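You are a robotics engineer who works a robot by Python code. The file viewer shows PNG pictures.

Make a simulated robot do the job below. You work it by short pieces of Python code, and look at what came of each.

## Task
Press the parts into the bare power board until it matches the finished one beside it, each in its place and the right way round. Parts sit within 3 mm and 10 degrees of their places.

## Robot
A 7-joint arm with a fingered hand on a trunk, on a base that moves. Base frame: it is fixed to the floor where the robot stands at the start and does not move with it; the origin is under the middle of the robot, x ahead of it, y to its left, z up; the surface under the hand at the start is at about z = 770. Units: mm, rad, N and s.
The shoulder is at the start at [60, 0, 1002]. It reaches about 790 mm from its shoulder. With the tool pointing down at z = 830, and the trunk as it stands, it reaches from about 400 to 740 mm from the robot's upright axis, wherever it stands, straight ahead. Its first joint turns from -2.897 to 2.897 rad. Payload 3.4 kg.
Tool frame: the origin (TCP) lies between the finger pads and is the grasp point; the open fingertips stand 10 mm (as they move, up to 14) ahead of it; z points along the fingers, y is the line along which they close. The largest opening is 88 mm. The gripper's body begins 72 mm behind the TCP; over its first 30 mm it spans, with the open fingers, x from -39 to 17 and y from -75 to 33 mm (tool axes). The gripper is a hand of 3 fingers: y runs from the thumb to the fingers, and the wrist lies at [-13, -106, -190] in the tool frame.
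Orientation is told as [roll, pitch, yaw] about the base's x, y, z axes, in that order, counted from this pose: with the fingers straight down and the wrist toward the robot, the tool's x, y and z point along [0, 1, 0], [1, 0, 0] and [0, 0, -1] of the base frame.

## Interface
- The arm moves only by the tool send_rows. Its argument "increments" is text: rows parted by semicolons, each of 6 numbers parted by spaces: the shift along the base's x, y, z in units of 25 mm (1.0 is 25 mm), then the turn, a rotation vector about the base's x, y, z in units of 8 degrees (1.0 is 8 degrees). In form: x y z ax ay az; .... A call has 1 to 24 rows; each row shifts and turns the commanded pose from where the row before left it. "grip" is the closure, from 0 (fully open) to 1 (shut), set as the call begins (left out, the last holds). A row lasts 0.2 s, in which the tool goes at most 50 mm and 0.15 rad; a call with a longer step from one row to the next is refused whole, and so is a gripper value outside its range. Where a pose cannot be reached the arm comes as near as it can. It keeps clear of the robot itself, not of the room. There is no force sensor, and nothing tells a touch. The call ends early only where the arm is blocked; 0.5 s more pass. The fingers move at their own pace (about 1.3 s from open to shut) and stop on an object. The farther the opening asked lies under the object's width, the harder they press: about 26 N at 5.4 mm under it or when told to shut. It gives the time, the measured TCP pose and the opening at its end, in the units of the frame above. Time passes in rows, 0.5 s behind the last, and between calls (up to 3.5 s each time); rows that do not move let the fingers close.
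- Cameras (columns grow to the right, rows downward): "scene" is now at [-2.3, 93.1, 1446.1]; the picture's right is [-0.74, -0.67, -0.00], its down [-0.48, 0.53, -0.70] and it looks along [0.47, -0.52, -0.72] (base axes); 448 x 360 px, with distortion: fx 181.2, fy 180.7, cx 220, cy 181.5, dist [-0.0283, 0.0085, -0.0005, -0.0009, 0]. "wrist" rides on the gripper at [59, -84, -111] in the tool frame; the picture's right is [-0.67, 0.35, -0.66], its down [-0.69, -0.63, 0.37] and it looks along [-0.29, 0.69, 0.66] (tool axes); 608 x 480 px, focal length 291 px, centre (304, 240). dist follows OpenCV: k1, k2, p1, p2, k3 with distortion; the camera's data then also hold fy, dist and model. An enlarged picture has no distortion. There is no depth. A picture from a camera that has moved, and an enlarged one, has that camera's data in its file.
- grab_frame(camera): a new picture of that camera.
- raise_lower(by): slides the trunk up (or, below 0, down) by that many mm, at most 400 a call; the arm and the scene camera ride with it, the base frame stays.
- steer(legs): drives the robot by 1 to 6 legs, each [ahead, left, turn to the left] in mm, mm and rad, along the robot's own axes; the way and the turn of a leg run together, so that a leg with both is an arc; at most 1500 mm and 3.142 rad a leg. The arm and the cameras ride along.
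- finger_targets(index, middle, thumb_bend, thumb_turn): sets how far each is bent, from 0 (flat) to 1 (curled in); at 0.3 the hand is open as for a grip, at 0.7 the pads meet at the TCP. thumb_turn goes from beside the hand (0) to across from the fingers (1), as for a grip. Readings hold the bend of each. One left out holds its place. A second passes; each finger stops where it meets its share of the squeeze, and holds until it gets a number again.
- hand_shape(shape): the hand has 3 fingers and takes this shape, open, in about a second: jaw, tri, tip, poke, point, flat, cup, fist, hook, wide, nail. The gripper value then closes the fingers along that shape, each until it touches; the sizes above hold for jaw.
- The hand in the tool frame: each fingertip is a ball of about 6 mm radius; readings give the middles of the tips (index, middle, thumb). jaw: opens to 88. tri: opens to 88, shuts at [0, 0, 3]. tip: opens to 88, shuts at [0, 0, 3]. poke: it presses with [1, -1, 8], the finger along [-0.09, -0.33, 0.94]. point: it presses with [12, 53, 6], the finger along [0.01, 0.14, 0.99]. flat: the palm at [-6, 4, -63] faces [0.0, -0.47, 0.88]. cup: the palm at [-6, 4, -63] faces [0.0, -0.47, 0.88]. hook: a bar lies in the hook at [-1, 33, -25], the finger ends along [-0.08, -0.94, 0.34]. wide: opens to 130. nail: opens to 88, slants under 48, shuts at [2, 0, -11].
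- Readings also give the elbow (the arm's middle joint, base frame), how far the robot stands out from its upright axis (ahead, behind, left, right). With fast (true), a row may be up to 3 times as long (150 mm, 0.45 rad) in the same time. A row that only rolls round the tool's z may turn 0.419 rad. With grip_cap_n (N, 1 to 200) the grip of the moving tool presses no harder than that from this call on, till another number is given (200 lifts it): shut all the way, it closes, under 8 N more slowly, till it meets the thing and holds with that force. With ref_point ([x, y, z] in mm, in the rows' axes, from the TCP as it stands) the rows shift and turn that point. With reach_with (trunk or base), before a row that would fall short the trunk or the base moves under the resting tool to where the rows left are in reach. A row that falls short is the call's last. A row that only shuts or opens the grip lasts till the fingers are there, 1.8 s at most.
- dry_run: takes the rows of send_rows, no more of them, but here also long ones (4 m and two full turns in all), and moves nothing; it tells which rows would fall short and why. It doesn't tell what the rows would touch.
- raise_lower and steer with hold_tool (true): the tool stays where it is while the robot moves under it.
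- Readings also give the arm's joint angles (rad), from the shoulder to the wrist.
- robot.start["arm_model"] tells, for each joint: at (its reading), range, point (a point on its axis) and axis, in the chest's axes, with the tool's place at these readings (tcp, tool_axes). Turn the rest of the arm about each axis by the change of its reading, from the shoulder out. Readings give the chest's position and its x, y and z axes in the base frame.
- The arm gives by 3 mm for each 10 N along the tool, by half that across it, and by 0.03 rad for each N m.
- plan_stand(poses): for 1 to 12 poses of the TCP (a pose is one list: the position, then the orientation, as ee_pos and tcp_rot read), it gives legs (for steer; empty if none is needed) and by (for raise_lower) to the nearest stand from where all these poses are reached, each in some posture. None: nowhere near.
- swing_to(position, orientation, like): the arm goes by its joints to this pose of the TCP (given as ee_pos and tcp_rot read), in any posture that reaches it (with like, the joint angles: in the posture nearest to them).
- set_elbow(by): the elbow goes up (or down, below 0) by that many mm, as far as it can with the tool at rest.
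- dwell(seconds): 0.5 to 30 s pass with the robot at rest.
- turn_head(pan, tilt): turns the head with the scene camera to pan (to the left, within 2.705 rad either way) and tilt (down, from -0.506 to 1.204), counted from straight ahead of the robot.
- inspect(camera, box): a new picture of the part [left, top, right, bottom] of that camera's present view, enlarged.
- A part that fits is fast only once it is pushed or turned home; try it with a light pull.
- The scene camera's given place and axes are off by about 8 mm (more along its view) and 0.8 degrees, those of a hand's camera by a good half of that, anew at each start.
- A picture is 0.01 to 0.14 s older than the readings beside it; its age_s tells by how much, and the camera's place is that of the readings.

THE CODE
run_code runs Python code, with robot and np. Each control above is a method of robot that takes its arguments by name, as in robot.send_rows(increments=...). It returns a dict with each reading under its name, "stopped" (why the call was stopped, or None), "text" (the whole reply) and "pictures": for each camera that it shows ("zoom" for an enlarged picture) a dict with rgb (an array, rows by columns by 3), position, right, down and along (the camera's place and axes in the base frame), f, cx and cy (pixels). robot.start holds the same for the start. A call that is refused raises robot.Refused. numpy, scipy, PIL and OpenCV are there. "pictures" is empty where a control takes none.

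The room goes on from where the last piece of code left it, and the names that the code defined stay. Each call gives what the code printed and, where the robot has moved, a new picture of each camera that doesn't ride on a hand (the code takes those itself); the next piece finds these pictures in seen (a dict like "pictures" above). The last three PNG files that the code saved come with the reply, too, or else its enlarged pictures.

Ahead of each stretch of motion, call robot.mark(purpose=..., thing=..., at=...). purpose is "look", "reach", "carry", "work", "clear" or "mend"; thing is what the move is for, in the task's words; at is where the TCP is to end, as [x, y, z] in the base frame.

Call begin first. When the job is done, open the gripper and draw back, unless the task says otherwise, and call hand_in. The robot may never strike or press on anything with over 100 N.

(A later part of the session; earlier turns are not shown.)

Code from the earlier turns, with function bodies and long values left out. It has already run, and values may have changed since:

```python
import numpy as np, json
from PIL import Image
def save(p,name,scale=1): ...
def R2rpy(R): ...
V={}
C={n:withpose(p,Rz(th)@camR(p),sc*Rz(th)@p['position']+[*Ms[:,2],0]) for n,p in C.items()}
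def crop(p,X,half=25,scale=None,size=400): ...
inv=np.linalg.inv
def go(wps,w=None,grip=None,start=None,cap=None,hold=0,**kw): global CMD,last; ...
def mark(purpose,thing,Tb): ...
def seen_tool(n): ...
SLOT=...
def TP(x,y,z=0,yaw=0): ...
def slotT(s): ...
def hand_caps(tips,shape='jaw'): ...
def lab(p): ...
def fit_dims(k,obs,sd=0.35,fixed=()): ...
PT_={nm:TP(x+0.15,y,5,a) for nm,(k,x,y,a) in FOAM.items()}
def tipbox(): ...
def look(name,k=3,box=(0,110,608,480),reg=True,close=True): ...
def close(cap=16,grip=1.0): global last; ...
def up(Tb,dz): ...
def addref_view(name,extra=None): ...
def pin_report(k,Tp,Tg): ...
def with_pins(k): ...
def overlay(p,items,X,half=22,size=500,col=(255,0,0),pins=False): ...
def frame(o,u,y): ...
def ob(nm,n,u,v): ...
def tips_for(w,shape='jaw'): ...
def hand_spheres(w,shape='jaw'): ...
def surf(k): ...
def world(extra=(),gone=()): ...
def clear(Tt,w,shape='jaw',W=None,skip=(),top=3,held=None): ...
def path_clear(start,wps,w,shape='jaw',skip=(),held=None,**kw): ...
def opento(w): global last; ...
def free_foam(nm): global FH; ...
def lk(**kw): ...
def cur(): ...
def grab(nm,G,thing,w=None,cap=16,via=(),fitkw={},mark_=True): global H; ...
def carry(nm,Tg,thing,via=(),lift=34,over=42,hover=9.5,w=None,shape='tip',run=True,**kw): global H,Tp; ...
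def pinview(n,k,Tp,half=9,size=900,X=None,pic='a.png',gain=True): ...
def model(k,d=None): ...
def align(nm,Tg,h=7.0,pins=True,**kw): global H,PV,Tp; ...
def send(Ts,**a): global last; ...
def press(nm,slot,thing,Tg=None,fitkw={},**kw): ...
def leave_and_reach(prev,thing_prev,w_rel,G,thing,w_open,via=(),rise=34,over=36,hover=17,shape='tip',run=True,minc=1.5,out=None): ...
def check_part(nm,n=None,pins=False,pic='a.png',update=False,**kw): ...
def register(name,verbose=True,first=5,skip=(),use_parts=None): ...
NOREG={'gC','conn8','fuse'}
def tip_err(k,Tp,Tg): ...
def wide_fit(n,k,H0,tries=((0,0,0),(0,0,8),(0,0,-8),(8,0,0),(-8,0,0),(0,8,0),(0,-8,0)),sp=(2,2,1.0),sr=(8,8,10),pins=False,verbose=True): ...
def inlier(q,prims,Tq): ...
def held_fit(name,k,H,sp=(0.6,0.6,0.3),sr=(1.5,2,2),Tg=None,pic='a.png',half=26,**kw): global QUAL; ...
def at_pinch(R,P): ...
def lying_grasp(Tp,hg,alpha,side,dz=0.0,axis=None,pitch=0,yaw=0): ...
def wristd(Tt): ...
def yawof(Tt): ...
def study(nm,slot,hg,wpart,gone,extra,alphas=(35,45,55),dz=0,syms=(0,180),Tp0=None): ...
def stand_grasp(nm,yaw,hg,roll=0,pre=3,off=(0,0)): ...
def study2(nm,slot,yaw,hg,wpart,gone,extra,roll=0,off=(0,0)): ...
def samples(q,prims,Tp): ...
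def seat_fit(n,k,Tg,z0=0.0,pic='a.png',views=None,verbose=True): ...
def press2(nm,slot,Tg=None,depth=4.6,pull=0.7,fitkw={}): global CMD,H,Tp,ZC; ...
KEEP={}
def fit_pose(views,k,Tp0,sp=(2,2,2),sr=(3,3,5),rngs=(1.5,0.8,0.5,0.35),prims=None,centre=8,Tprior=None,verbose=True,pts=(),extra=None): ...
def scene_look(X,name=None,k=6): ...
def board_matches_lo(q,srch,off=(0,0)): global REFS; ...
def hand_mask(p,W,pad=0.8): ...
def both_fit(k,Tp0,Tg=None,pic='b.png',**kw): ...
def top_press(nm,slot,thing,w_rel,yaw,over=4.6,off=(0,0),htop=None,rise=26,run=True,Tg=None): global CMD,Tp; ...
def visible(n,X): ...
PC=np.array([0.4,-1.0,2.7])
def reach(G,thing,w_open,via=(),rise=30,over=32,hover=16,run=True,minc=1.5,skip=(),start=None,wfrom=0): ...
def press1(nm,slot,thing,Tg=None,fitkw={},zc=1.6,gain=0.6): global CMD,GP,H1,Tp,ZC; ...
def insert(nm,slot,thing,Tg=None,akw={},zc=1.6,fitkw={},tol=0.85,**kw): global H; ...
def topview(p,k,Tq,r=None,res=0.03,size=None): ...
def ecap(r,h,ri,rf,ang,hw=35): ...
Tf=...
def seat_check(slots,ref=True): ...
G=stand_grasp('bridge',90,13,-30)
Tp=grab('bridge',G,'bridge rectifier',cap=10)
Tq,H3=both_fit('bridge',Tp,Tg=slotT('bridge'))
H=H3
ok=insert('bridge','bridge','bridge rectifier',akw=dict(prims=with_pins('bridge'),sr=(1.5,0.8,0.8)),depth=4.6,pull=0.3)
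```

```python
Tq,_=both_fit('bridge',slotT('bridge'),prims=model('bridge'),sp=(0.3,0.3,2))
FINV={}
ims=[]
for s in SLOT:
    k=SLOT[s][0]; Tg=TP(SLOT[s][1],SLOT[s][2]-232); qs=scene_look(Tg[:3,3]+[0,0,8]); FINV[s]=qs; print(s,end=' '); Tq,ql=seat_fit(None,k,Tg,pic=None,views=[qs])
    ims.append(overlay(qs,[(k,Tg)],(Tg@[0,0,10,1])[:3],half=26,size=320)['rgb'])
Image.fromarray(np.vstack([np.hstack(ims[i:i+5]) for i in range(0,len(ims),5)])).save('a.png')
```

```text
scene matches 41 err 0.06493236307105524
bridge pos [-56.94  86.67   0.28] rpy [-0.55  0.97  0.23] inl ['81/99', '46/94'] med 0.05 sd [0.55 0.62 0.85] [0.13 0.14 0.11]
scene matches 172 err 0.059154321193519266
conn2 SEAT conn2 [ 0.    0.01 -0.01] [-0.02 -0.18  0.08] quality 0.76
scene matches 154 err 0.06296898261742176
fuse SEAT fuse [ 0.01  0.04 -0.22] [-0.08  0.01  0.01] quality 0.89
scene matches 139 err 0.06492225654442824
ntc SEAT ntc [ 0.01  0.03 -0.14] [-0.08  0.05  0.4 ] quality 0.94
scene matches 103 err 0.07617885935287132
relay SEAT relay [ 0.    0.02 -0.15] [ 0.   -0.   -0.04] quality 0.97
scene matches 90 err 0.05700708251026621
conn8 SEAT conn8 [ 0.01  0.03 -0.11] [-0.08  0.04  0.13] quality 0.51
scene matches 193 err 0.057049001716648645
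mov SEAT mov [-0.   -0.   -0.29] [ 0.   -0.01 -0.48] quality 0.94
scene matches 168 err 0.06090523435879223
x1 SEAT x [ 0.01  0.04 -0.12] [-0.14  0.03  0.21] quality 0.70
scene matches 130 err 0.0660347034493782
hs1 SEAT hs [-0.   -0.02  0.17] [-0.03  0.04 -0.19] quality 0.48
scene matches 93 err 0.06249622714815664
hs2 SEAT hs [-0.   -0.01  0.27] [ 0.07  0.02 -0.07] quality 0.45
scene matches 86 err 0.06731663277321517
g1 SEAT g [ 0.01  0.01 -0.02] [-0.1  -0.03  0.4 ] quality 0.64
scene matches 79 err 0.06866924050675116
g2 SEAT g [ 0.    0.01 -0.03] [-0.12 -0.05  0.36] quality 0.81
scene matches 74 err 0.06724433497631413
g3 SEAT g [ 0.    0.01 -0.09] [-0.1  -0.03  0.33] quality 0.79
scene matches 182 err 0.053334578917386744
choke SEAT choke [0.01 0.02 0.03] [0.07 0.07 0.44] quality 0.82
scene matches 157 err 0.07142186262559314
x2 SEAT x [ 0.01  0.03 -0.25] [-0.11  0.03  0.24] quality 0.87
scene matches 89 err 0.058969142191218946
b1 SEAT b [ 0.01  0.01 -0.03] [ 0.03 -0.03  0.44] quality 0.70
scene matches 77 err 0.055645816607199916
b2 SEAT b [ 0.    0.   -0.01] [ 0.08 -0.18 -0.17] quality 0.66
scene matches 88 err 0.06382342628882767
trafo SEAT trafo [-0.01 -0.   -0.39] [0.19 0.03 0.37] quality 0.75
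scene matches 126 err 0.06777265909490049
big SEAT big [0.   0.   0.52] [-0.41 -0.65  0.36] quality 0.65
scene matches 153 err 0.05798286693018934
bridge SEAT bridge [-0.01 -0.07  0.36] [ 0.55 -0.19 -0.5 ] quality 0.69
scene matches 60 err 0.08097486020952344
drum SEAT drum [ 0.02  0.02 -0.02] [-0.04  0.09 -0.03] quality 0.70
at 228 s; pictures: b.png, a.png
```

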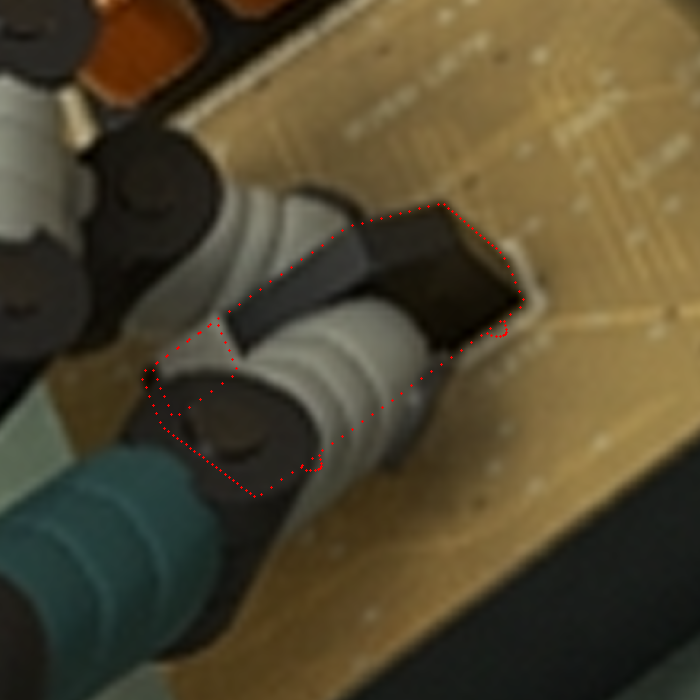

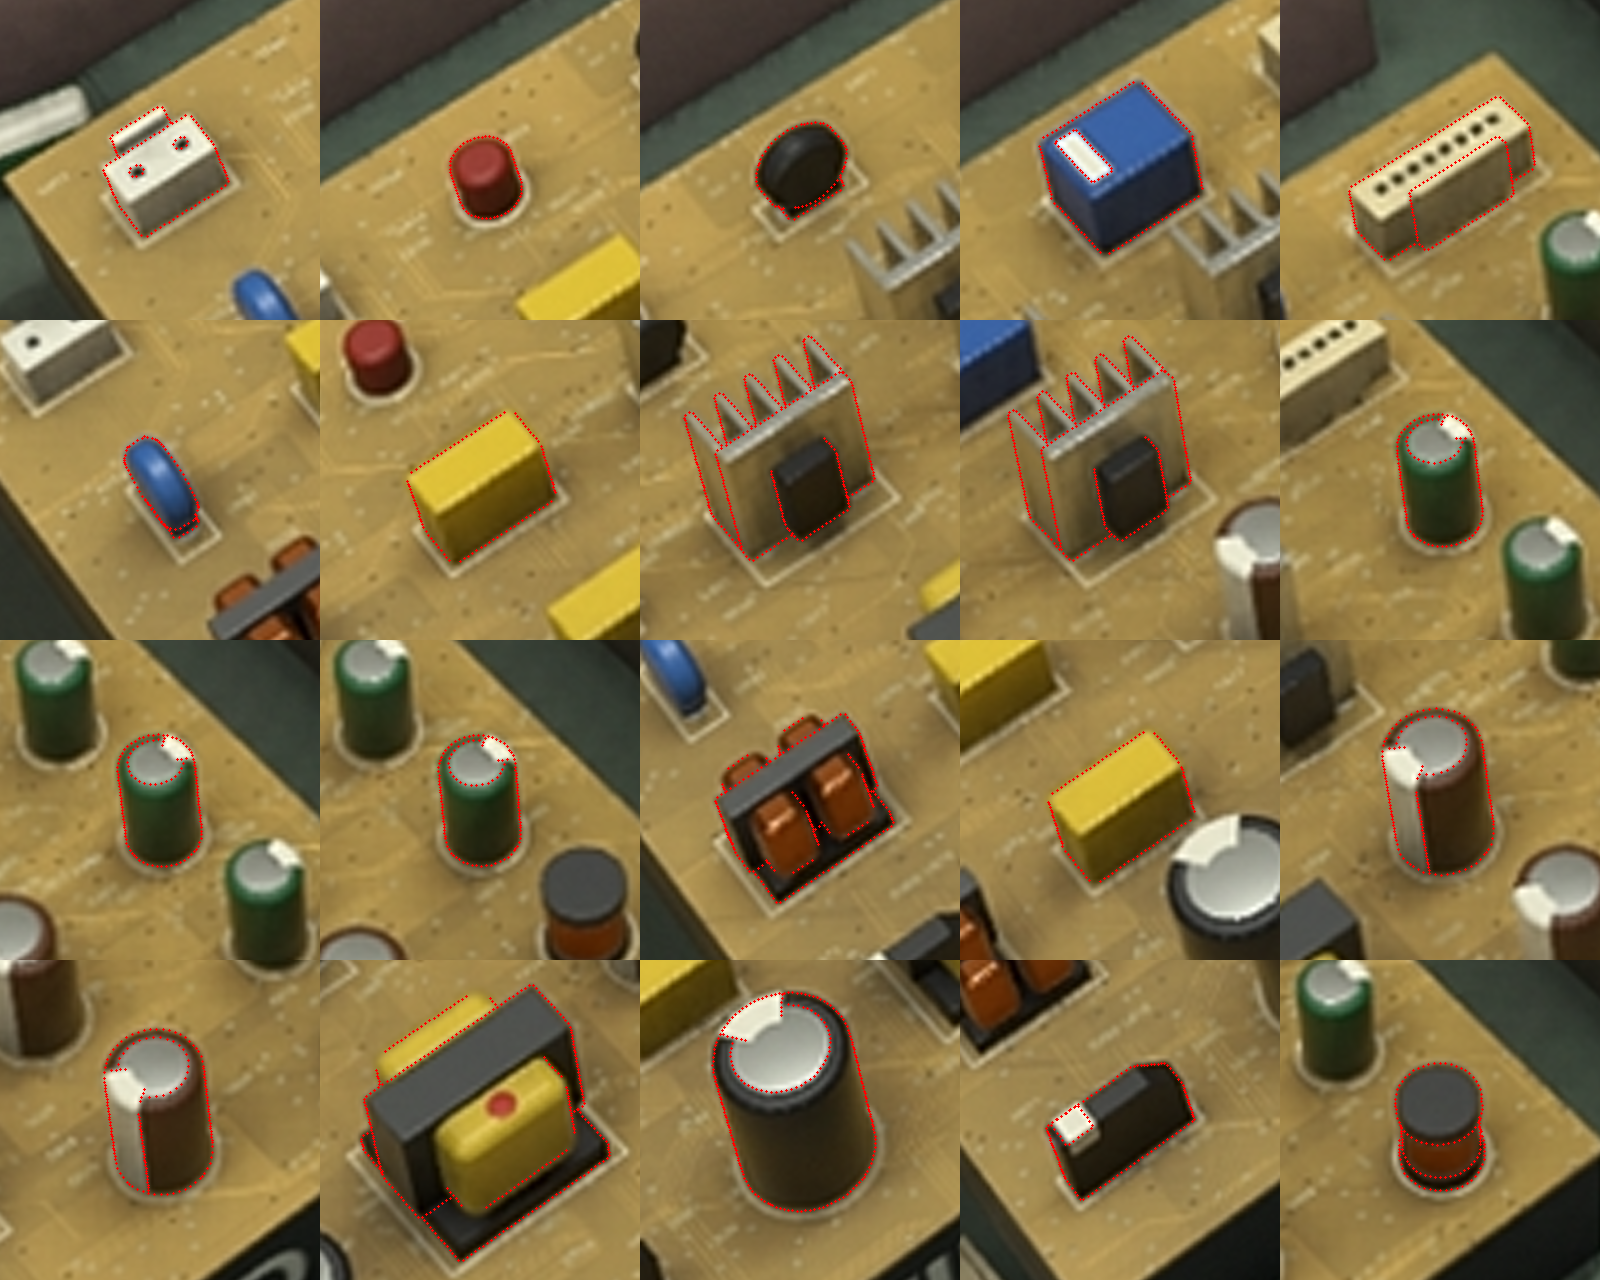

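```python
ex=lambda Tx: np.array([((Tx@[0,0,1,1])[2]-9.96)/0.08,((Tx@[0,0,9,1])[2]-9.96)/0.08])
qs=scene_look(PT_['fuse'][:3,3])
Tf=fit_pose([C['p83'],C['p84z'],qs],'fuse',PT_['fuse'],sp=(1,1,1),sr=(5,5,20),rngs=(1.0,0.6,0.4,0.3),prims=with_pins('fuse'),extra=ex,centre=5)
print(Tf)
ims=[overlay(p,[('fuse',Tf)],(Tf@[0,0,3,1])[:3],half=14,size=500,pins=True)['rgb'] for p in (C['p83'],C['p84z'],qs)]
Image.fromarray(np.hstack(ims)).save('a.png')
PT_['fuse']=Tf
study('fuse','fuse',6.5,10,(),(),alphas=(35,45,55),dz=1.8)
```

```text
scene matches 55 err 0.08506916249428964
fuse pos [ 233.55 -170.76    9.9 ] rpy [ 89.25  -0.11 -96.17] inl ['69/103', '81/102', '53/89'] med 0.11 sd [0.63 1.06 3.12] [0.1  0.05 0.09]
[[  -0.11    0.01   -0.99  233.55]
 [  -0.99    0.      0.11 -170.76]
 [   0.      1.      0.01    9.9 ]
 [   0.      0.      0.      1.  ]]
fuse up 35 pick yaw -96 reach 502 [(-0.4, 'foam', 'tdist'), (15.8, 'hsB', 'tprox'), (34.6, 'bench', 'tdist')]
      place 0 yaw 0 reach 473 [(-0.1, 'board', 'tdist'), (16.9, 'conn2', 'mcurl'), (21.3, 'foam', 'imid')]
      place 180 yaw 180 reach 545 [(-0.1, 'board', 'tdist'), (1.3, 'foam', 'cam'), (17.1, 'ntc', 'mcurl')]
fuse up 45 pick yaw -96 reach 482 [(-0.4, 'foam', 'tdist'), (17.3, 'hsB', 'tprox'), (34.6, 'bench', 'tdist')]
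      place 0 yaw 0 reach 452 [(-0.1, 'board', 'tdist'), (18.9, 'conn2', 'tIP'), (22.2, 'foam', 'imid')]
      place 180 yaw 180 reach 543 [(-0.1, 'board', 'tdist'), (21.0, 'ntc', 'tIP'), (21.9, 'foam', 'tprox')]
fuse up 55 pick yaw -96 reach 470 [(-0.5, 'foam', 'tdist'), (18.7, 'hsB', 'tIP'), (34.5, 'bench', 'tdist')]
      place 0 yaw 0 reach 431 [(-0.2, 'board', 'tdist'), (20.2, 'conn2', 'tIP'), (22.6, 'foam', 'imid')]
      place 180 yaw 180 reach 544 [(-0.2, 'board', 'tdist'), (22.1, 'ntc', 'tIP'), (22.7, 'foam', 'tprox')]
fuse down 35 pick yaw 84 reach 512 [(0.1, 'foam', 'tdist'), (15.5, 'hsB', 'imid'), (35.1, 'bench', 'tdist')]
      place 0 yaw 180 reach 647 [(-44.1, 'meters', 'wrist'), (-3.1, 'conn2', 'mcurl'), (-0.7, 'board', 'tdist')]
      place 180 yaw 0 reach 348 [(-4.1, 'ntc', 'mcurl'), (-0.7, 'board', 'tdist'), (12.4, 'relay', 'adapter')]
fuse down 45 pick yaw 84 reach 488 [(0.1, 'foam', 'tdist'), (16.4, 'hsB', 'imid'), (31.5, 'F_relay', 'cam')]
      place 0 yaw 180 reach 632 [(-44.1, 'meters', 'wrist'), (-0.7, 'board', 'tdist'), (0.3, 'conn2', 'mcurl')]
      place 180 yaw 0 reach 341 [(-0.7, 'board', 'tdist'), (1.0, 'ntc', 'mcurl'), (21.2, 'foam', 'mcurl')]
fuse down 55 pick yaw 84 reach 469 [(0.2, 'foam', 'tdist'), (12.5, 'fin', 'cam'), (15.0, 'F_relay', 'cam')]
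      place 0 yaw 180 reach 617 [(-34.4, 'meters', 'wrist'), (-0.6, 'board', 'tdist'), (4.5, 'conn2', 'mcurl')]
      place 180 yaw 0 reach 338 [(-0.6, 'board', 'tdist'), (5.2, 'ntc', 'mcurl'), (22.7, 'foam', 'imid')]
at 228 s; pictures: a.png
```

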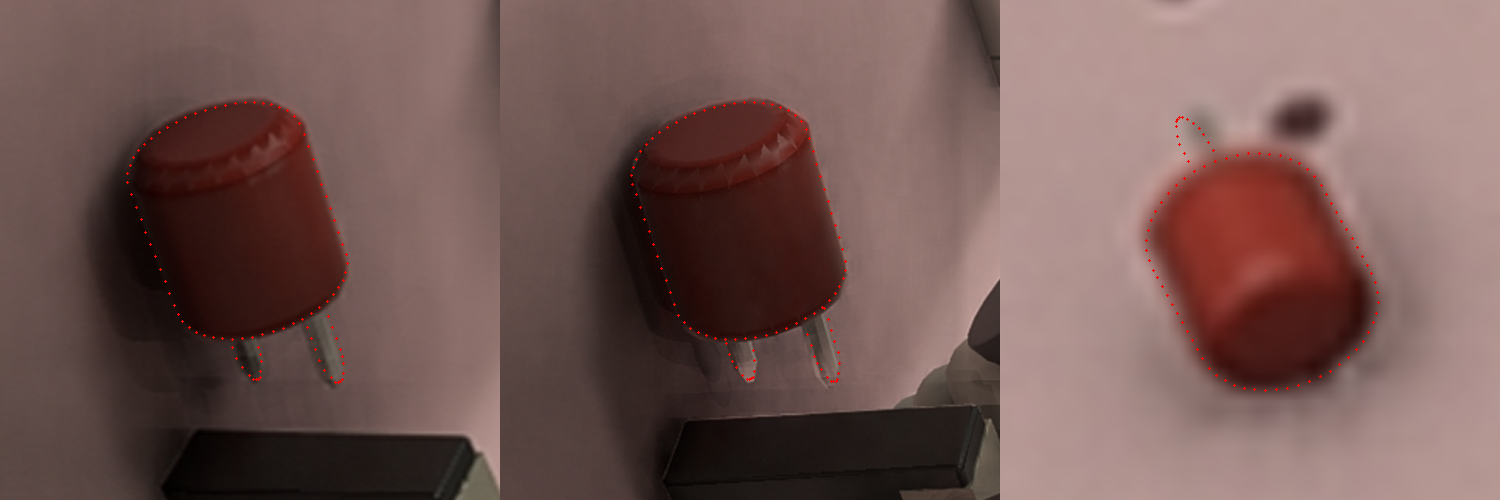

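```python
X=(Tf@[0,0,3,1])[:3]; q1,q2,q3=[crop(p,X,14,size=500) for p in (C['p83'],C['p84z'],qs)]
up_,lo_=(0,2.75,-6),(0,-2.75,-6)
pts=[(q1,up_,np.array([333,386.]),0.1),(q1,lo_,np.array([258,381.]),0.1),(q2,up_,np.array([329,386.]),0.1),(q2,lo_,np.array([249,382.]),0.1),(q3,up_,np.array([197,110.]),0.2)]
Tf2=fit_pose([C['p83'],C['p84z'],qs],'fuse',Tf,sp=(1,1,1),sr=(5,5,20),rngs=(0.6,0.4,0.3),prims=with_pins('fuse'),extra=ex,centre=5,pts=pts)
print(Tf2)
ims=[overlay(p,[('fuse',Tf2)],X,half=14,size=500,pins=True)['rgb'] for p in (C['p83'],C['p84z'],qs)]
Image.fromarray(np.hstack(ims)).save('a.png')
for l in hand_caps([[0,10.8,3],[0,10.8,3],[0,-11.5,2.6]]): print(l)
```

```text
fuse pos [ 233.48 -171.04    9.97] rpy [ 89.92   5.36 -98.92] inl ['68/105', '70/104', '64/89'] med 0.10 sd [0.41 0.54 1.17] [0.09 0.06 0.07]
[[  -0.15   -0.01   -0.99  233.48]
 [  -0.98   -0.09    0.15 -171.04]
 [  -0.09    1.      0.      9.97]
 [   0.      0.      0.      1.  ]]
(array([ 0. , 10.8,  3. ]), array([ 0. , 10.8,  3. ]), 6.0)
(array([ 0. , 10.8,  3. ]), array([ 0.6 , 22.1 , -7.33]), 6.0)
(array([ 0.6 , 22.1 , -7.33]), array([  2.25,  29.69, -31.5 ]), 7.3)
(array([  2.25,  29.69, -31.5 ]), array([  3.75,  23.  , -62.  ]), 8.3)
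(array([ 0. , 10.8,  3. ]), array([ 0. , 10.8,  3. ]), 6.0)
(array([ 0. , 10.8,  3. ]), array([-0.4 , 22.1 , -7.33]), 6.0)
(array([-0.4 , 22.1 , -7.33]), array([ -1.5 ,  29.69, -31.5 ]), 7.3)
(array([ -1.5 ,  29.69, -31.5 ]), array([ -2.5,  23. , -62. ]), 8.3)
(array([  0. , -11.5,   2.6]), array([  0. , -11.5,   2.6]), 6.7)
(array([  0. , -11.5,   2.6]), array([  0.  , -18.  ,  -5.65]), 7.0)
(array([  0.  , -18.  ,  -5.65]), array([  0. , -24.5, -13.9]), 8.3)
(array([  0. , -24.5, -13.9]), array([  0. , -32.5, -39.5]), 9.0)
(array([  0. , -32.5, -39.5]), array([  0. , -32.5, -39.5]), 12)
(array([  0., -30., -50.]), array([ -2., -22., -72.]), 16)
at 228 s; pictures: a.png
```

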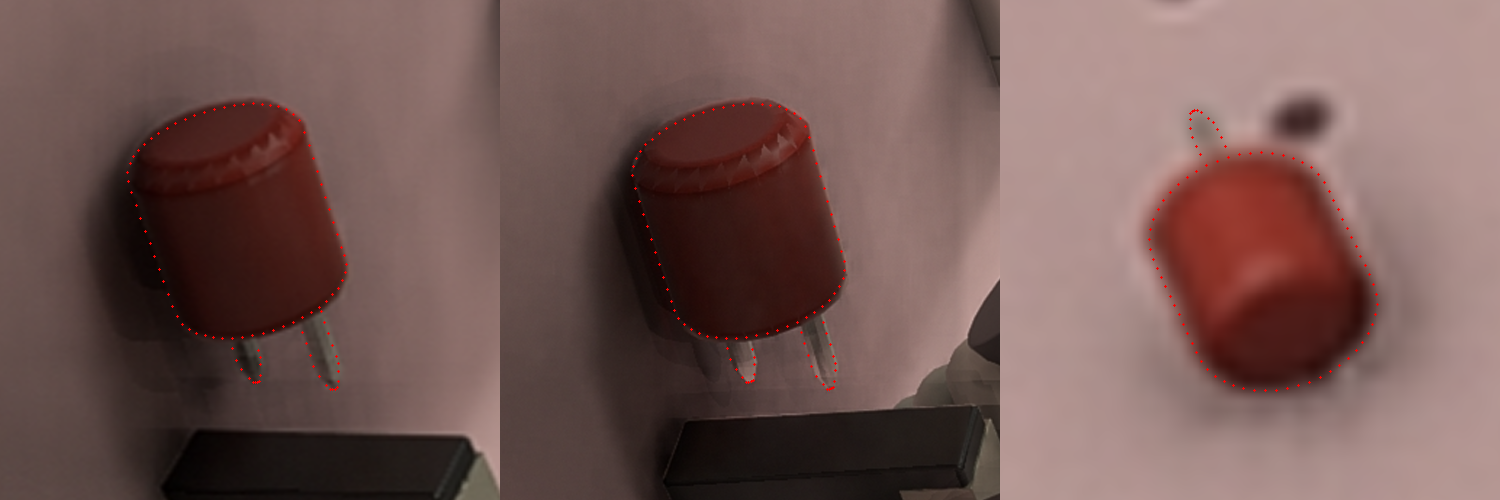

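```python
PT_['fuse']=Tf2
for pt in(-4,0,4):
    G=lying_grasp(PT_['fuse'],7,45,'up',dz=1.9,pitch=pt); P=slotT('fuse')@inv(PT_['fuse'])@G
    Pp,Rr,Nn=hand_spheres(12,'tip'); zz=(Pp@G[:3,:3].T+G[:3,3])[:,2]-Rr-5; Nn=np.array(Nn)
    print(pt,'index',zz[Nn=='idist'].min().round(2),'thumb',zz[Nn=='tdist'].min().round(2),clear(G,20,'tip',skip=('fuse',)),clear(P,10,'tip',skip=('fuse',)))
G=lying_grasp(PT_['fuse'],7,45,'up',dz=1.9)
n=leave_and_reach('bridge','bridge rectifier',10,G,'fuse',21,rise=36,over=38,hover=11,run=False)
```

```text
-4 index 1.02 thumb -0.9 [(-1.1, 'foam', 'tdist'), (14.7, 'hsB', 'tprox'), (33.9, 'bench', 'tdist')] [(-0.2, 'board', 'tdist'), (16.0, 'conn2', 'imid'), (23.5, 'choke', 'tMCP')]
0 index 0.39 thumb -0.33 [(-0.3, 'foam', 'tdist'), (16.4, 'hsB', 'tprox'), (34.7, 'bench', 'tdist')] [(0.4, 'board', 'tdist'), (17.5, 'conn2', 'imid'), (24.8, 'foam', 'imid')]
4 index -0.24 thumb 0.24 [(-0.4, 'foam', 'itip'), (18.2, 'hsB', 'tprox'), (34.6, 'bench', 'itip')] [(0.5, 'board', 'itip'), (18.3, 'conn2', 'tIP'), (23.2, 'foam', 'imid')]
release [(3.0, 'choke', 'imid'), (25.9, 'big', 'itip'), (33.5, 'xA', 'imid')] path [(8.5, 'fuse', 'tdist'), (9.3, 'choke', 'idist'), (10.6, 'big', 'tdist'), (10.7, 'foam', 'tdist')] every row is in reach
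NOT RUN
at 228 s; pictures: scene
```

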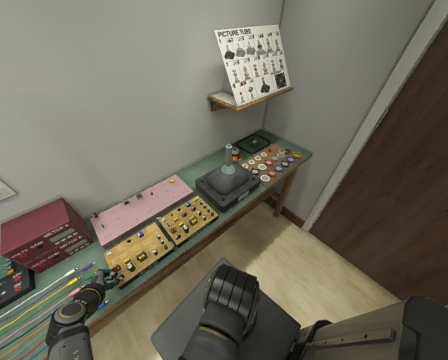

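```python
G=lying_grasp(PT_['fuse'],7,45,'up',dz=2.0,pitch=2)
n=leave_and_reach('bridge','bridge rectifier',10,G,'fuse',21,rise=38,over=38,hover=9)
if n:
    Tf=fit_pose([C[n]],'fuse',PT_['fuse'],sp=(0.5,0.5,0.5),sr=(2,2,6),rngs=(0.8,0.5,0.3),prims=with_pins('fuse'),extra=ex,centre=5)
    save(overlay(C[n],[('fuse',Tf)],Tf[:3,3],half=30,size=800,pins=True),'a.png'); save(C[n],'c.png')
```

```text
release [(3.0, 'choke', 'imid'), (25.9, 'big', 'itip'), (33.5, 'xA', 'imid')] path [(7.6, 'fuse', 'tdist'), (9.1, 'foam', 'itip'), (9.4, 'choke', 'idist'), (12.1, 'big', 'tdist')] every row is in reach
t 230.0 stopped None | B [-56.18  87.74  15.77] rpy [-32.84  -1.86   1.84] w 9.3 tips [[-0.4, 10.9, 3.3], [-6.6, -4.2, -41.8], [0.6, -11.4, 3.2]] q [-1.922, 1.37, -1.3, 1.995, 0.66, 0.681, 0.377] trunk 1001.0
t 231.1 stopped None | B [-52.62  83.73  51.97] rpy [-31.86  -2.95   0.64] w 9.3 tips [[-0.4, 10.9, 3.3], [-8.0, -3.1, -39.2], [-0.5, -11.4, 2.3]] q [-1.939, 1.309, -1.391, 2.019, 0.614, 0.719, 0.353] trunk 1001.0
t 235.4 stopped None | B [ 224.13 -170.36   21.14] rpy [ 44.72   1.49 -97.39] w 20.4 tips [[0.3, 15.7, 2.6], [-8.0, -3.1, -39.2], [-0.1, -17.2, 1.2]] q [-0.813, 1.756, -1.517, 1.389, 1.133, 0.688, 1.831] trunk 1001.5
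p89 n 0 2 11 ['xB'] err 0.17 sd [0.08 0.06 0.09] tool [ 223.95 -171.52   20.65] [ 44.73   1.52 -97.39] -read [-0.17 -1.15 -0.49] [ 0.03 -0.01  0.01]
fuse pos [ 233.58 -171.09    9.96] rpy [ 89.97   4.95 -99.89] inl ['60/73'] med 0.03 sd [0.67 0.86 2.32] [0.09 0.05 0.09]
at 235 s; pictures: scene, a.png, c.png
```

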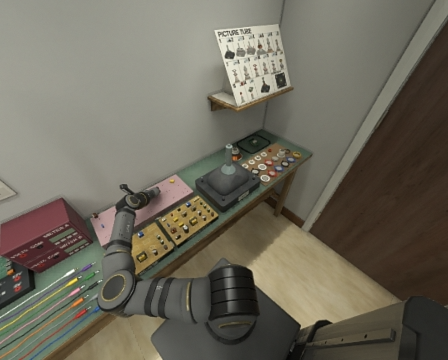

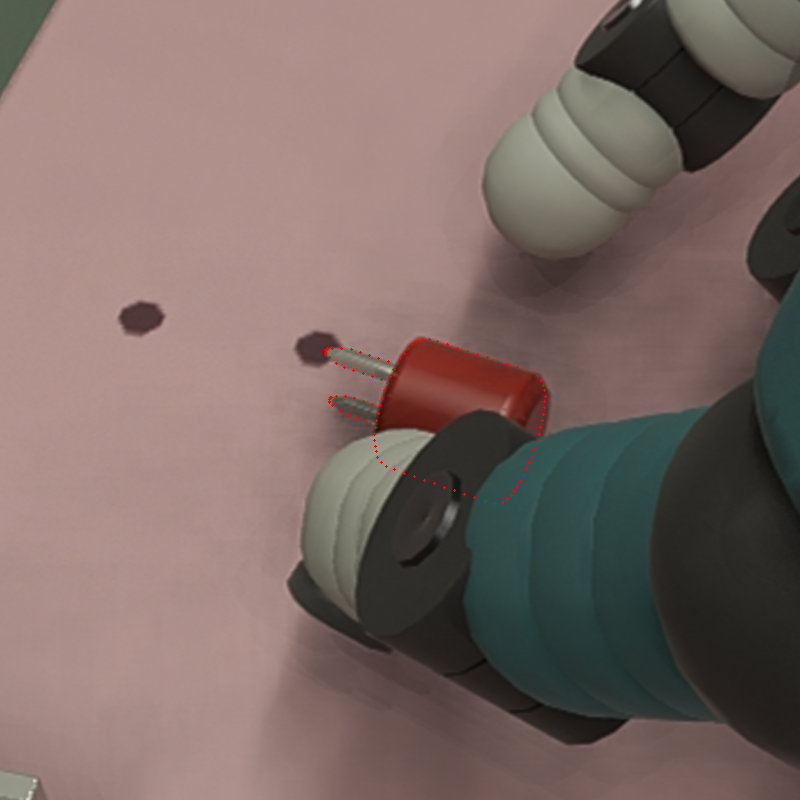

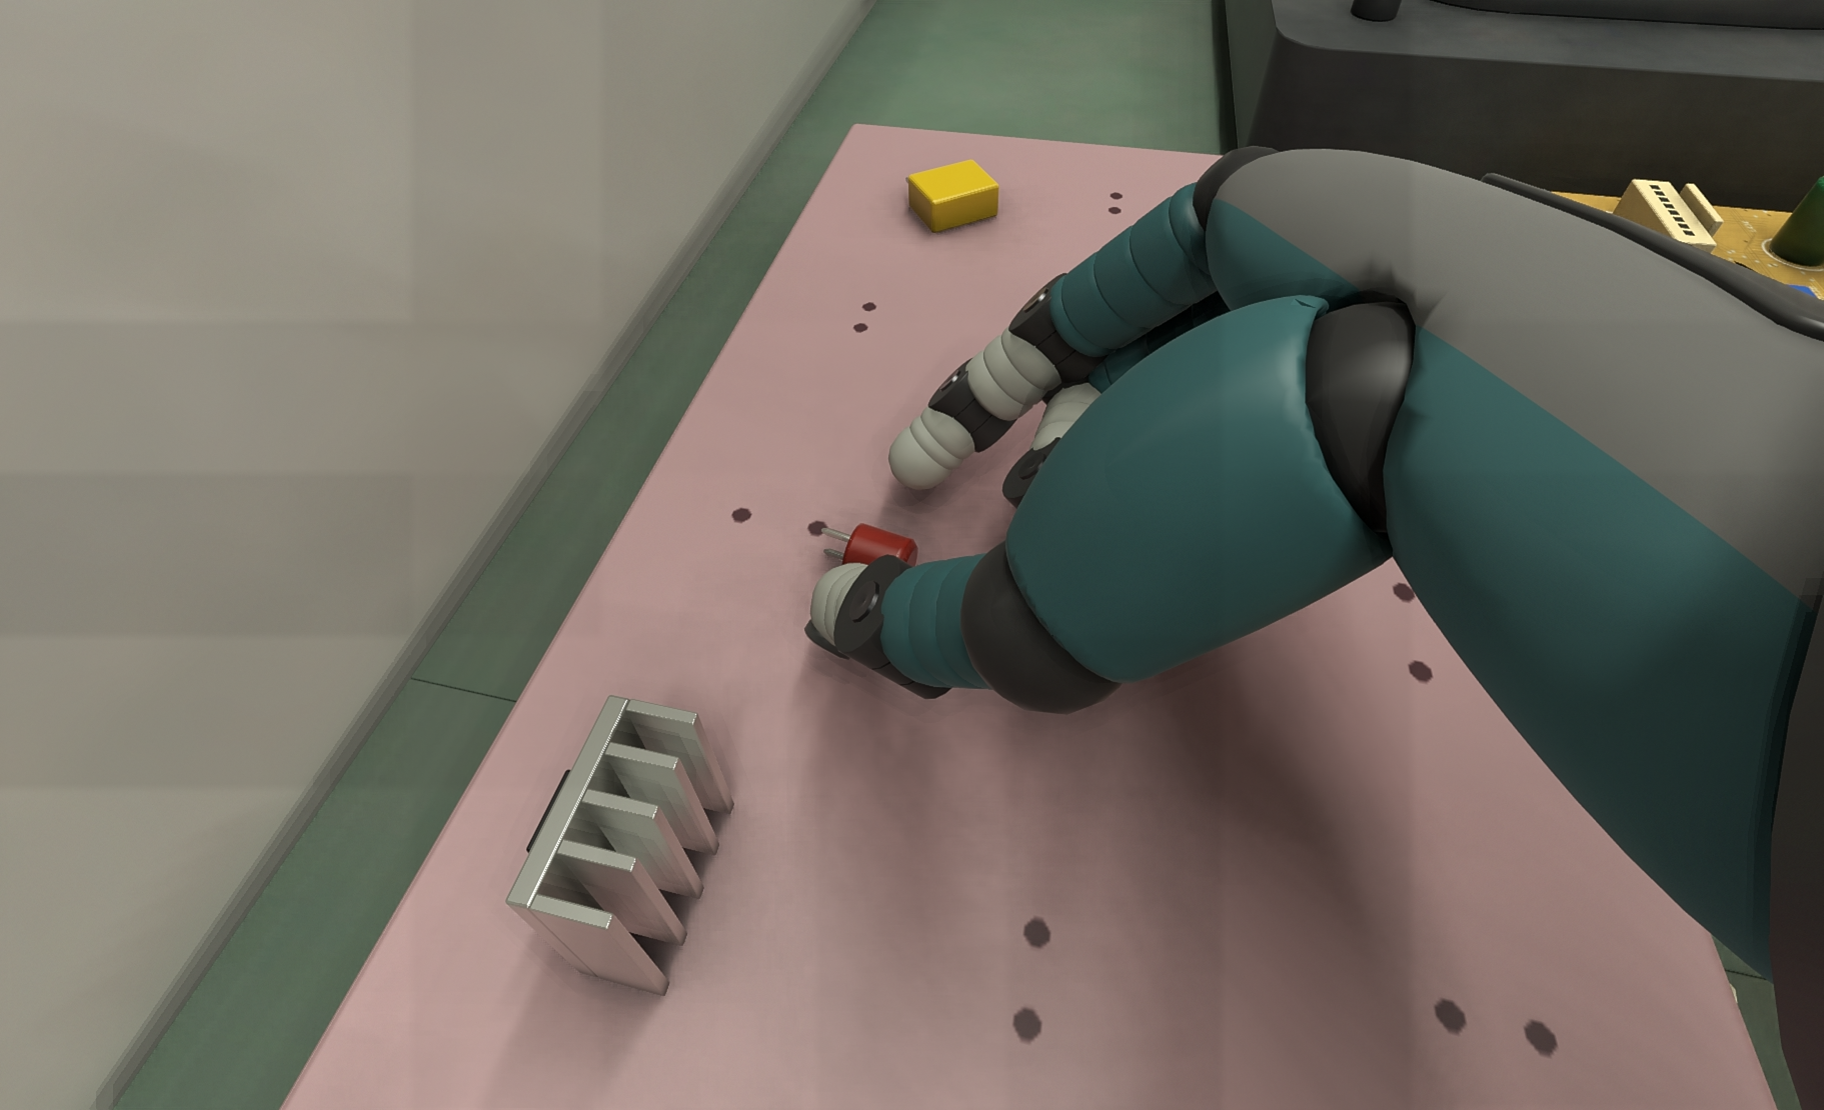

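```python
KEEP['p89']=dict(C['p89']); PT_['fuse']=Tf
G=lying_grasp(PT_['fuse'],6.8,45,'up',dz=1.9,pitch=2)
Tp=grab('fuse',G,'fuse',cap=8,fitkw=dict(sp=(1.0,0.4,0.7),sr=(4,4,12),prims=with_pins('fuse'),centre=5))
print('pinch in part',(inv(H)@np.r_[PC,1])[:3])
pinview(cur(),'fuse',Tp,X=(Tp@[0,0,2,1])[:3],half=14)
```

```text
t 236.4 stopped None | B [ 224.67 -170.7    16.24] rpy [ 45.12   1.2  -98.2 ] w 21.0 tips [[1.0, 15.9, 3.4], [-8.0, -3.1, -39.2], [-0.1, -17.2, 1.2]] q [-0.81, 1.782, -1.524, 1.37, 1.119, 0.696, 1.878] trunk 1001.5
t 237.9 stopped None | B [ 224.34 -170.44   15.94] rpy [ 45.12   1.2  -98.2 ] w 3.3 tips [[1.1, 6.6, 4.2], [-7.1, -3.0, -42.9], [0.8, -8.6, 1.9]] q [-0.812, 1.782, -1.524, 1.37, 1.119, 0.698, 1.878] trunk 1001.4
p90 n 0 2 10 ['xB'] err 0.15 sd [0.07 0.06 0.09] tool [ 223.69 -171.12   14.49] [ 45.08   1.23 -98.22] -read [-0.65 -0.68 -1.45] [ 0.03  0.04 -0.03]
fuse pos [ 233.73 -171.14    9.99] rpy [  90.26   13.19 -100.3 ] inl ['27/54'] med 0.12 sd [2.11 2.13 2.61] [0.39 0.32 0.22]
  part in tool [ 3.81 -1.31 10.24] u [-0.71 -0.04 -0.7 ] y [ 0.68  0.21 -0.7 ]
pinch in part [-0.02  3.01  7.71]
at 238 s; pictures: scene, b.png, a.png
```

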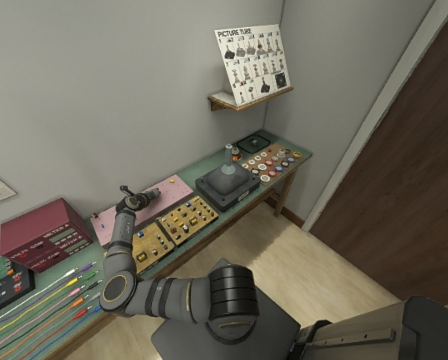

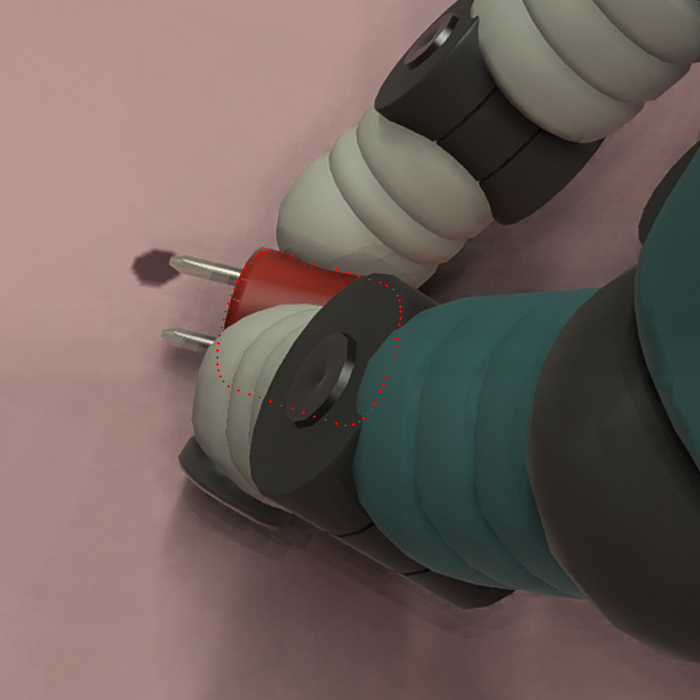

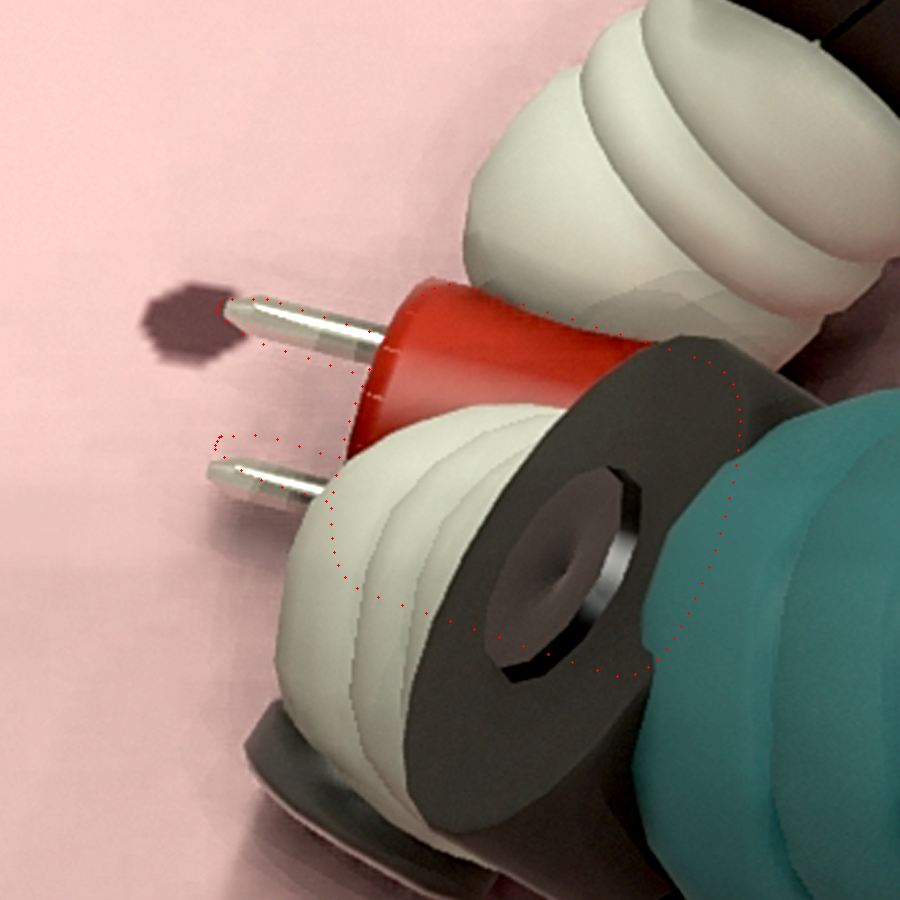

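```python
q=crop(C[cur()+'z'],(Tp@[0,0,2,1])[:3],14,size=900)
pts=[(q,up_,np.array([226,308.]),0.06),(q,lo_,np.array([208,470.]),0.06)]
Tp=fit_pose([C[cur()+'z']],'fuse',Tp,Tprior=PT_['fuse'],sp=(1.2,0.8,0.8),sr=(5,5,25),rngs=(0.6,0.4,0.3),prims=with_pins('fuse'),extra=ex,centre=5,pts=pts)
H=inv(seen_tool(cur()))@Tp; print('pinch in part',(inv(H)@np.r_[PC,1])[:3]); pinview(cur(),'fuse',Tp,X=(Tp@[0,0,2,1])[:3],half=14,pic='b.png')
S_=seen_tool(cur()); Gs=slotT('fuse')@inv(H); print(yawof(Gs),np.degrees(R2rpy(Gs[:3,:3])),clear(Gs,10,'tip',skip=('fuse',)))
mark('carry','fuse',Gs); go([up(S_,14)],start=S_,vmax=10); n=lk()
Tp,H2=held_fit(n,'fuse',H,sp=(0.8,0.8,0.8),sr=(4,4,8),prims=with_pins('fuse'),centre=5,pic=None); pinview(n,'fuse',Tp,X=(Tp@[0,0,2,1])[:3],half=14)
```

```text
fuse pos [ 233.68 -171.04    9.92] rpy [ 89.43  29.94 -97.62] inl ['43/52'] med 0.07 sd [0.54 1.04 1.55] [0.15 0.08 0.06]
pinch in part [-1.15  2.69  7.72]
29 [-44.41  -0.87  28.7 ] [(0.9, 'board', 'tdist'), (6.0, 'conn2', 'imid'), (20.9, 'choke', 'thenar')]
t 239.1 stopped None | B [ 224.91 -171.08   27.94] rpy [ 45.01   1.2  -98.14] w 2.3 tips [[0.7, 7.3, 4.2], [-6.6, -3.0, -47.0], [0.0, -9.7, 2.0]] q [-0.815, 1.751, -1.531, 1.384, 1.11, 0.707, 1.854] trunk 1001.5
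p91 n 0 1 11 ['xB'] err 0.11 sd [0.1  0.07 0.1 ] tool [ 224.12 -171.01   27.82] [ 45.     1.24 -98.17] -read [-0.79  0.07 -0.12] [ 0.04 -0.   -0.03]
fuse pos [ 233.81 -170.21   22.55] rpy [ 89.23  31.91 -97.59] inl ['46/56'] med 0.06 sd [1.05 2.09 2.74] [0.7  0.31 0.26]
  quality 0.80 in-hand change [-0.23 -0.92  0.37] [-0.12  0.04 -1.96]
at 239 s; pictures: scene, b.png, a.png
```

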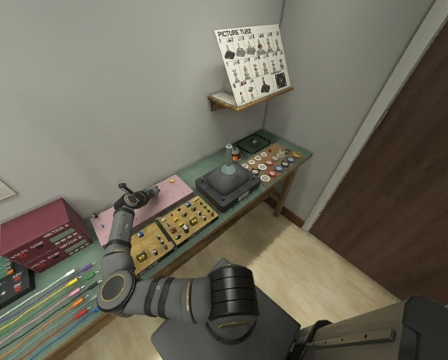

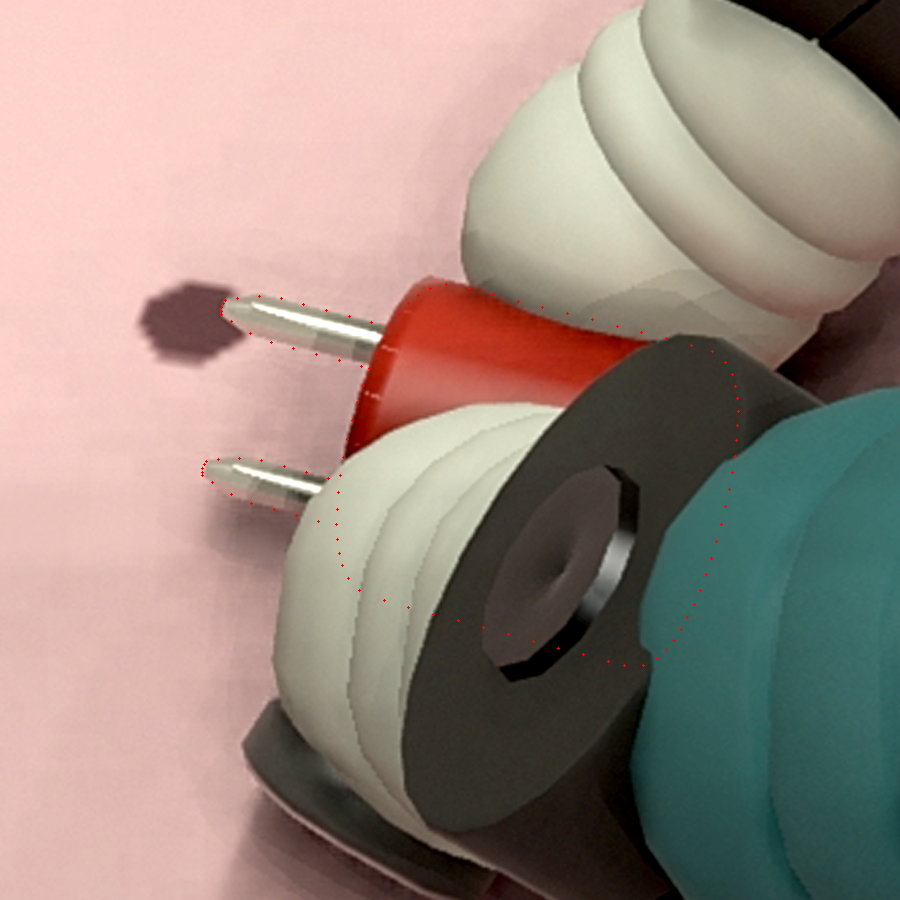

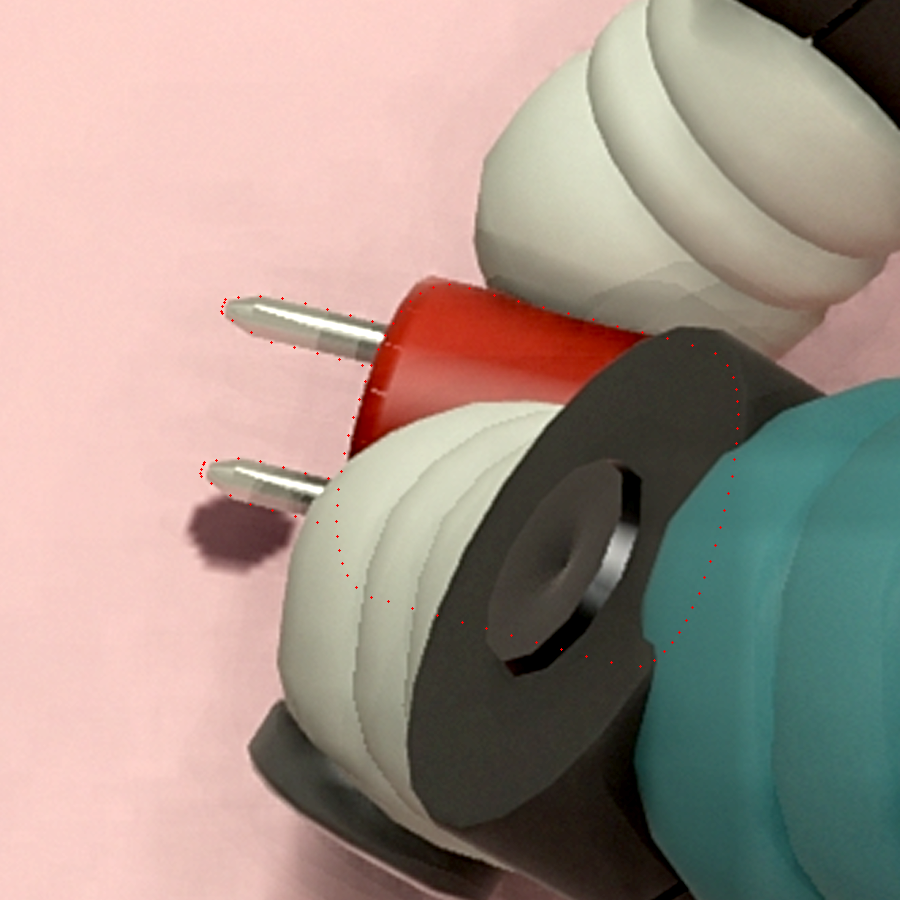

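```python
H2=carry('fuse',slotT('fuse'),'fuse',lift=22,over=36,hover=9.5,sp=(0.4,0.4,0.4),sr=(3,3,4),prims=with_pins('fuse'),centre=5,half=18)
Tq,H3=both_fit('fuse',Tp,Tg=slotT('fuse'),centre=5,sp=(0.8,0.8,0.8),sr=(4,4,6))
```

```text
clear [(3.5, 'board', 'held'), (12.0, 'conn2', 'imid'), (23.4, 'ntc', 'tdist'), (24.8, 'hsB', 'tprox')]
every row is in reach
t 244.4 stopped None | B [56.81 53.39 19.83] rpy [-44.25  -0.83  28.71] w 2.6 tips [[0.7, 7.3, 4.2], [-7.2, -3.2, -45.9], [0.0, -9.7, 2.0]] q [-1.543, 1.159, -1.119, 1.986, 0.37, 0.08, -0.002] trunk 999.0
p92 n 205 0 11 [] err 0.16 sd [0.01 0.01 0.02] tool [57.33 54.34 19.25] [-44.22  -0.84  28.66] -read [ 0.52  0.94 -0.58] [ 0.03  0.   -0.06]
fuse pos [58.17 48.93  9.77] rpy [-0.72  0.28 -1.05] inl ['51/56'] med 0.06 sd [0.94 1.74 2.28] [0.35 0.17 0.16]
  quality 0.93 in-hand change [-0.2  -0.86  0.48] [-0.86  0.17 -1.01]
  pin tips minus holes [[1.19, -1.14, 3.74], [1.09, -1.14, 3.81]]
scene matches 137 err 0.05118398823096119
fuse pos [58.56 48.77  9.69] rpy [-0.85  0.3  -1.87] inl ['50/54', '15/32'] med 0.07 sd [0.94 1.79 2.58] [0.34 0.13 0.14]
  pin tips minus holes [[1.61, -1.32, 3.65], [1.44, -1.32, 3.73]]
at 244 s; pictures: scene, a.png, b.png
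```

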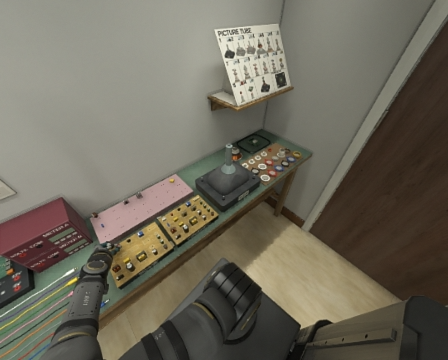

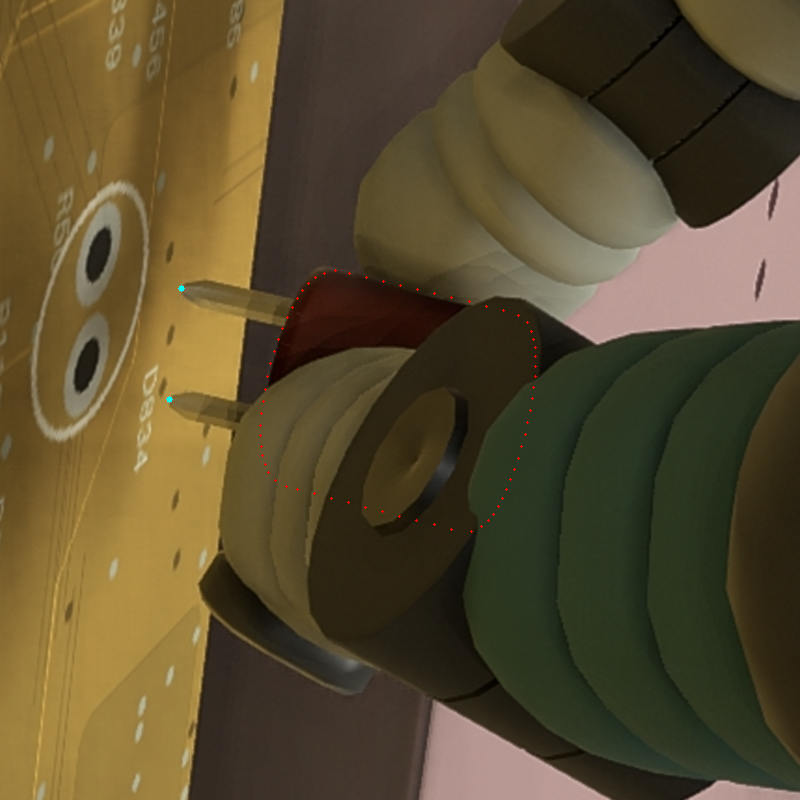

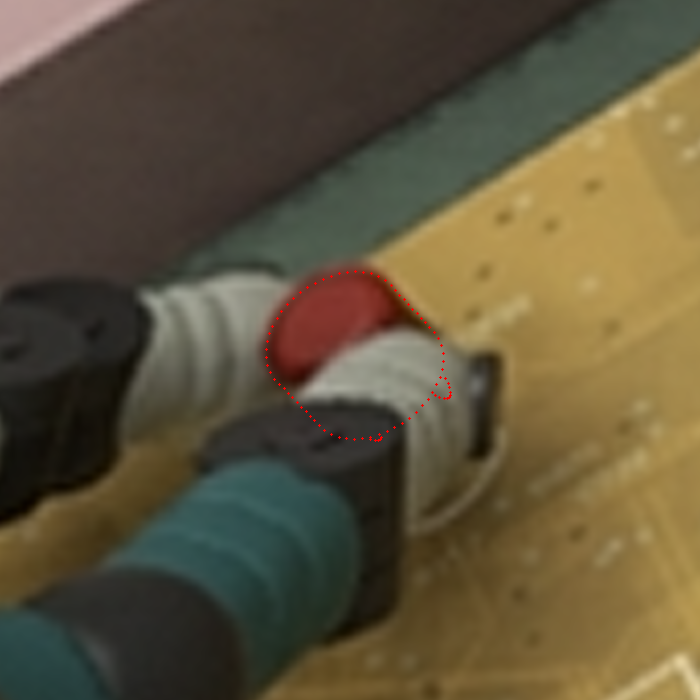

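```python
n=cur(); S_=seen_tool(n); T0=S_@H; print('from grasp',T0[:3,3],'fit',Tq[:3,3]); d=Tq[:3,3]-C[n]['position']; print('wrist ray',d/np.linalg.norm(d))
qs=scene_look(Tq[:3,3]); qs['Ttool']=S_; qs['tips']=V[n]['tips']; d=Tq[:3,3]-qs['position']; print('scene ray',d/np.linalg.norm(d))
X=(Tq@[0,0,7,1])[:3]
ims=[overlay(qs,[('fuse',t)],X,half=12,size=600)['rgb'] for t in (T0,Tq)]
Image.fromarray(np.hstack(ims)).save('a.png')
ims=[overlay(C[n+'z'],[('fuse',t)],(Tq@[0,0,2,1])[:3],half=12,size=700,pins=True)['rgb'] for t in (T0,Tq)]
Image.fromarray((np.clip((np.hstack(ims)/160.),0,1)**0.8*255).astype(np.uint8)).save('b.png')
```

```text
from grasp [58.37 49.8   9.29] fit [58.56 48.77  9.69]
wrist ray [ 0.86 -0.41 -0.29]
scene matches 137 err 0.05686127755519601
scene ray [ 0.6   0.11 -0.8 ]
at 244 s; pictures: a.png, b.png
```

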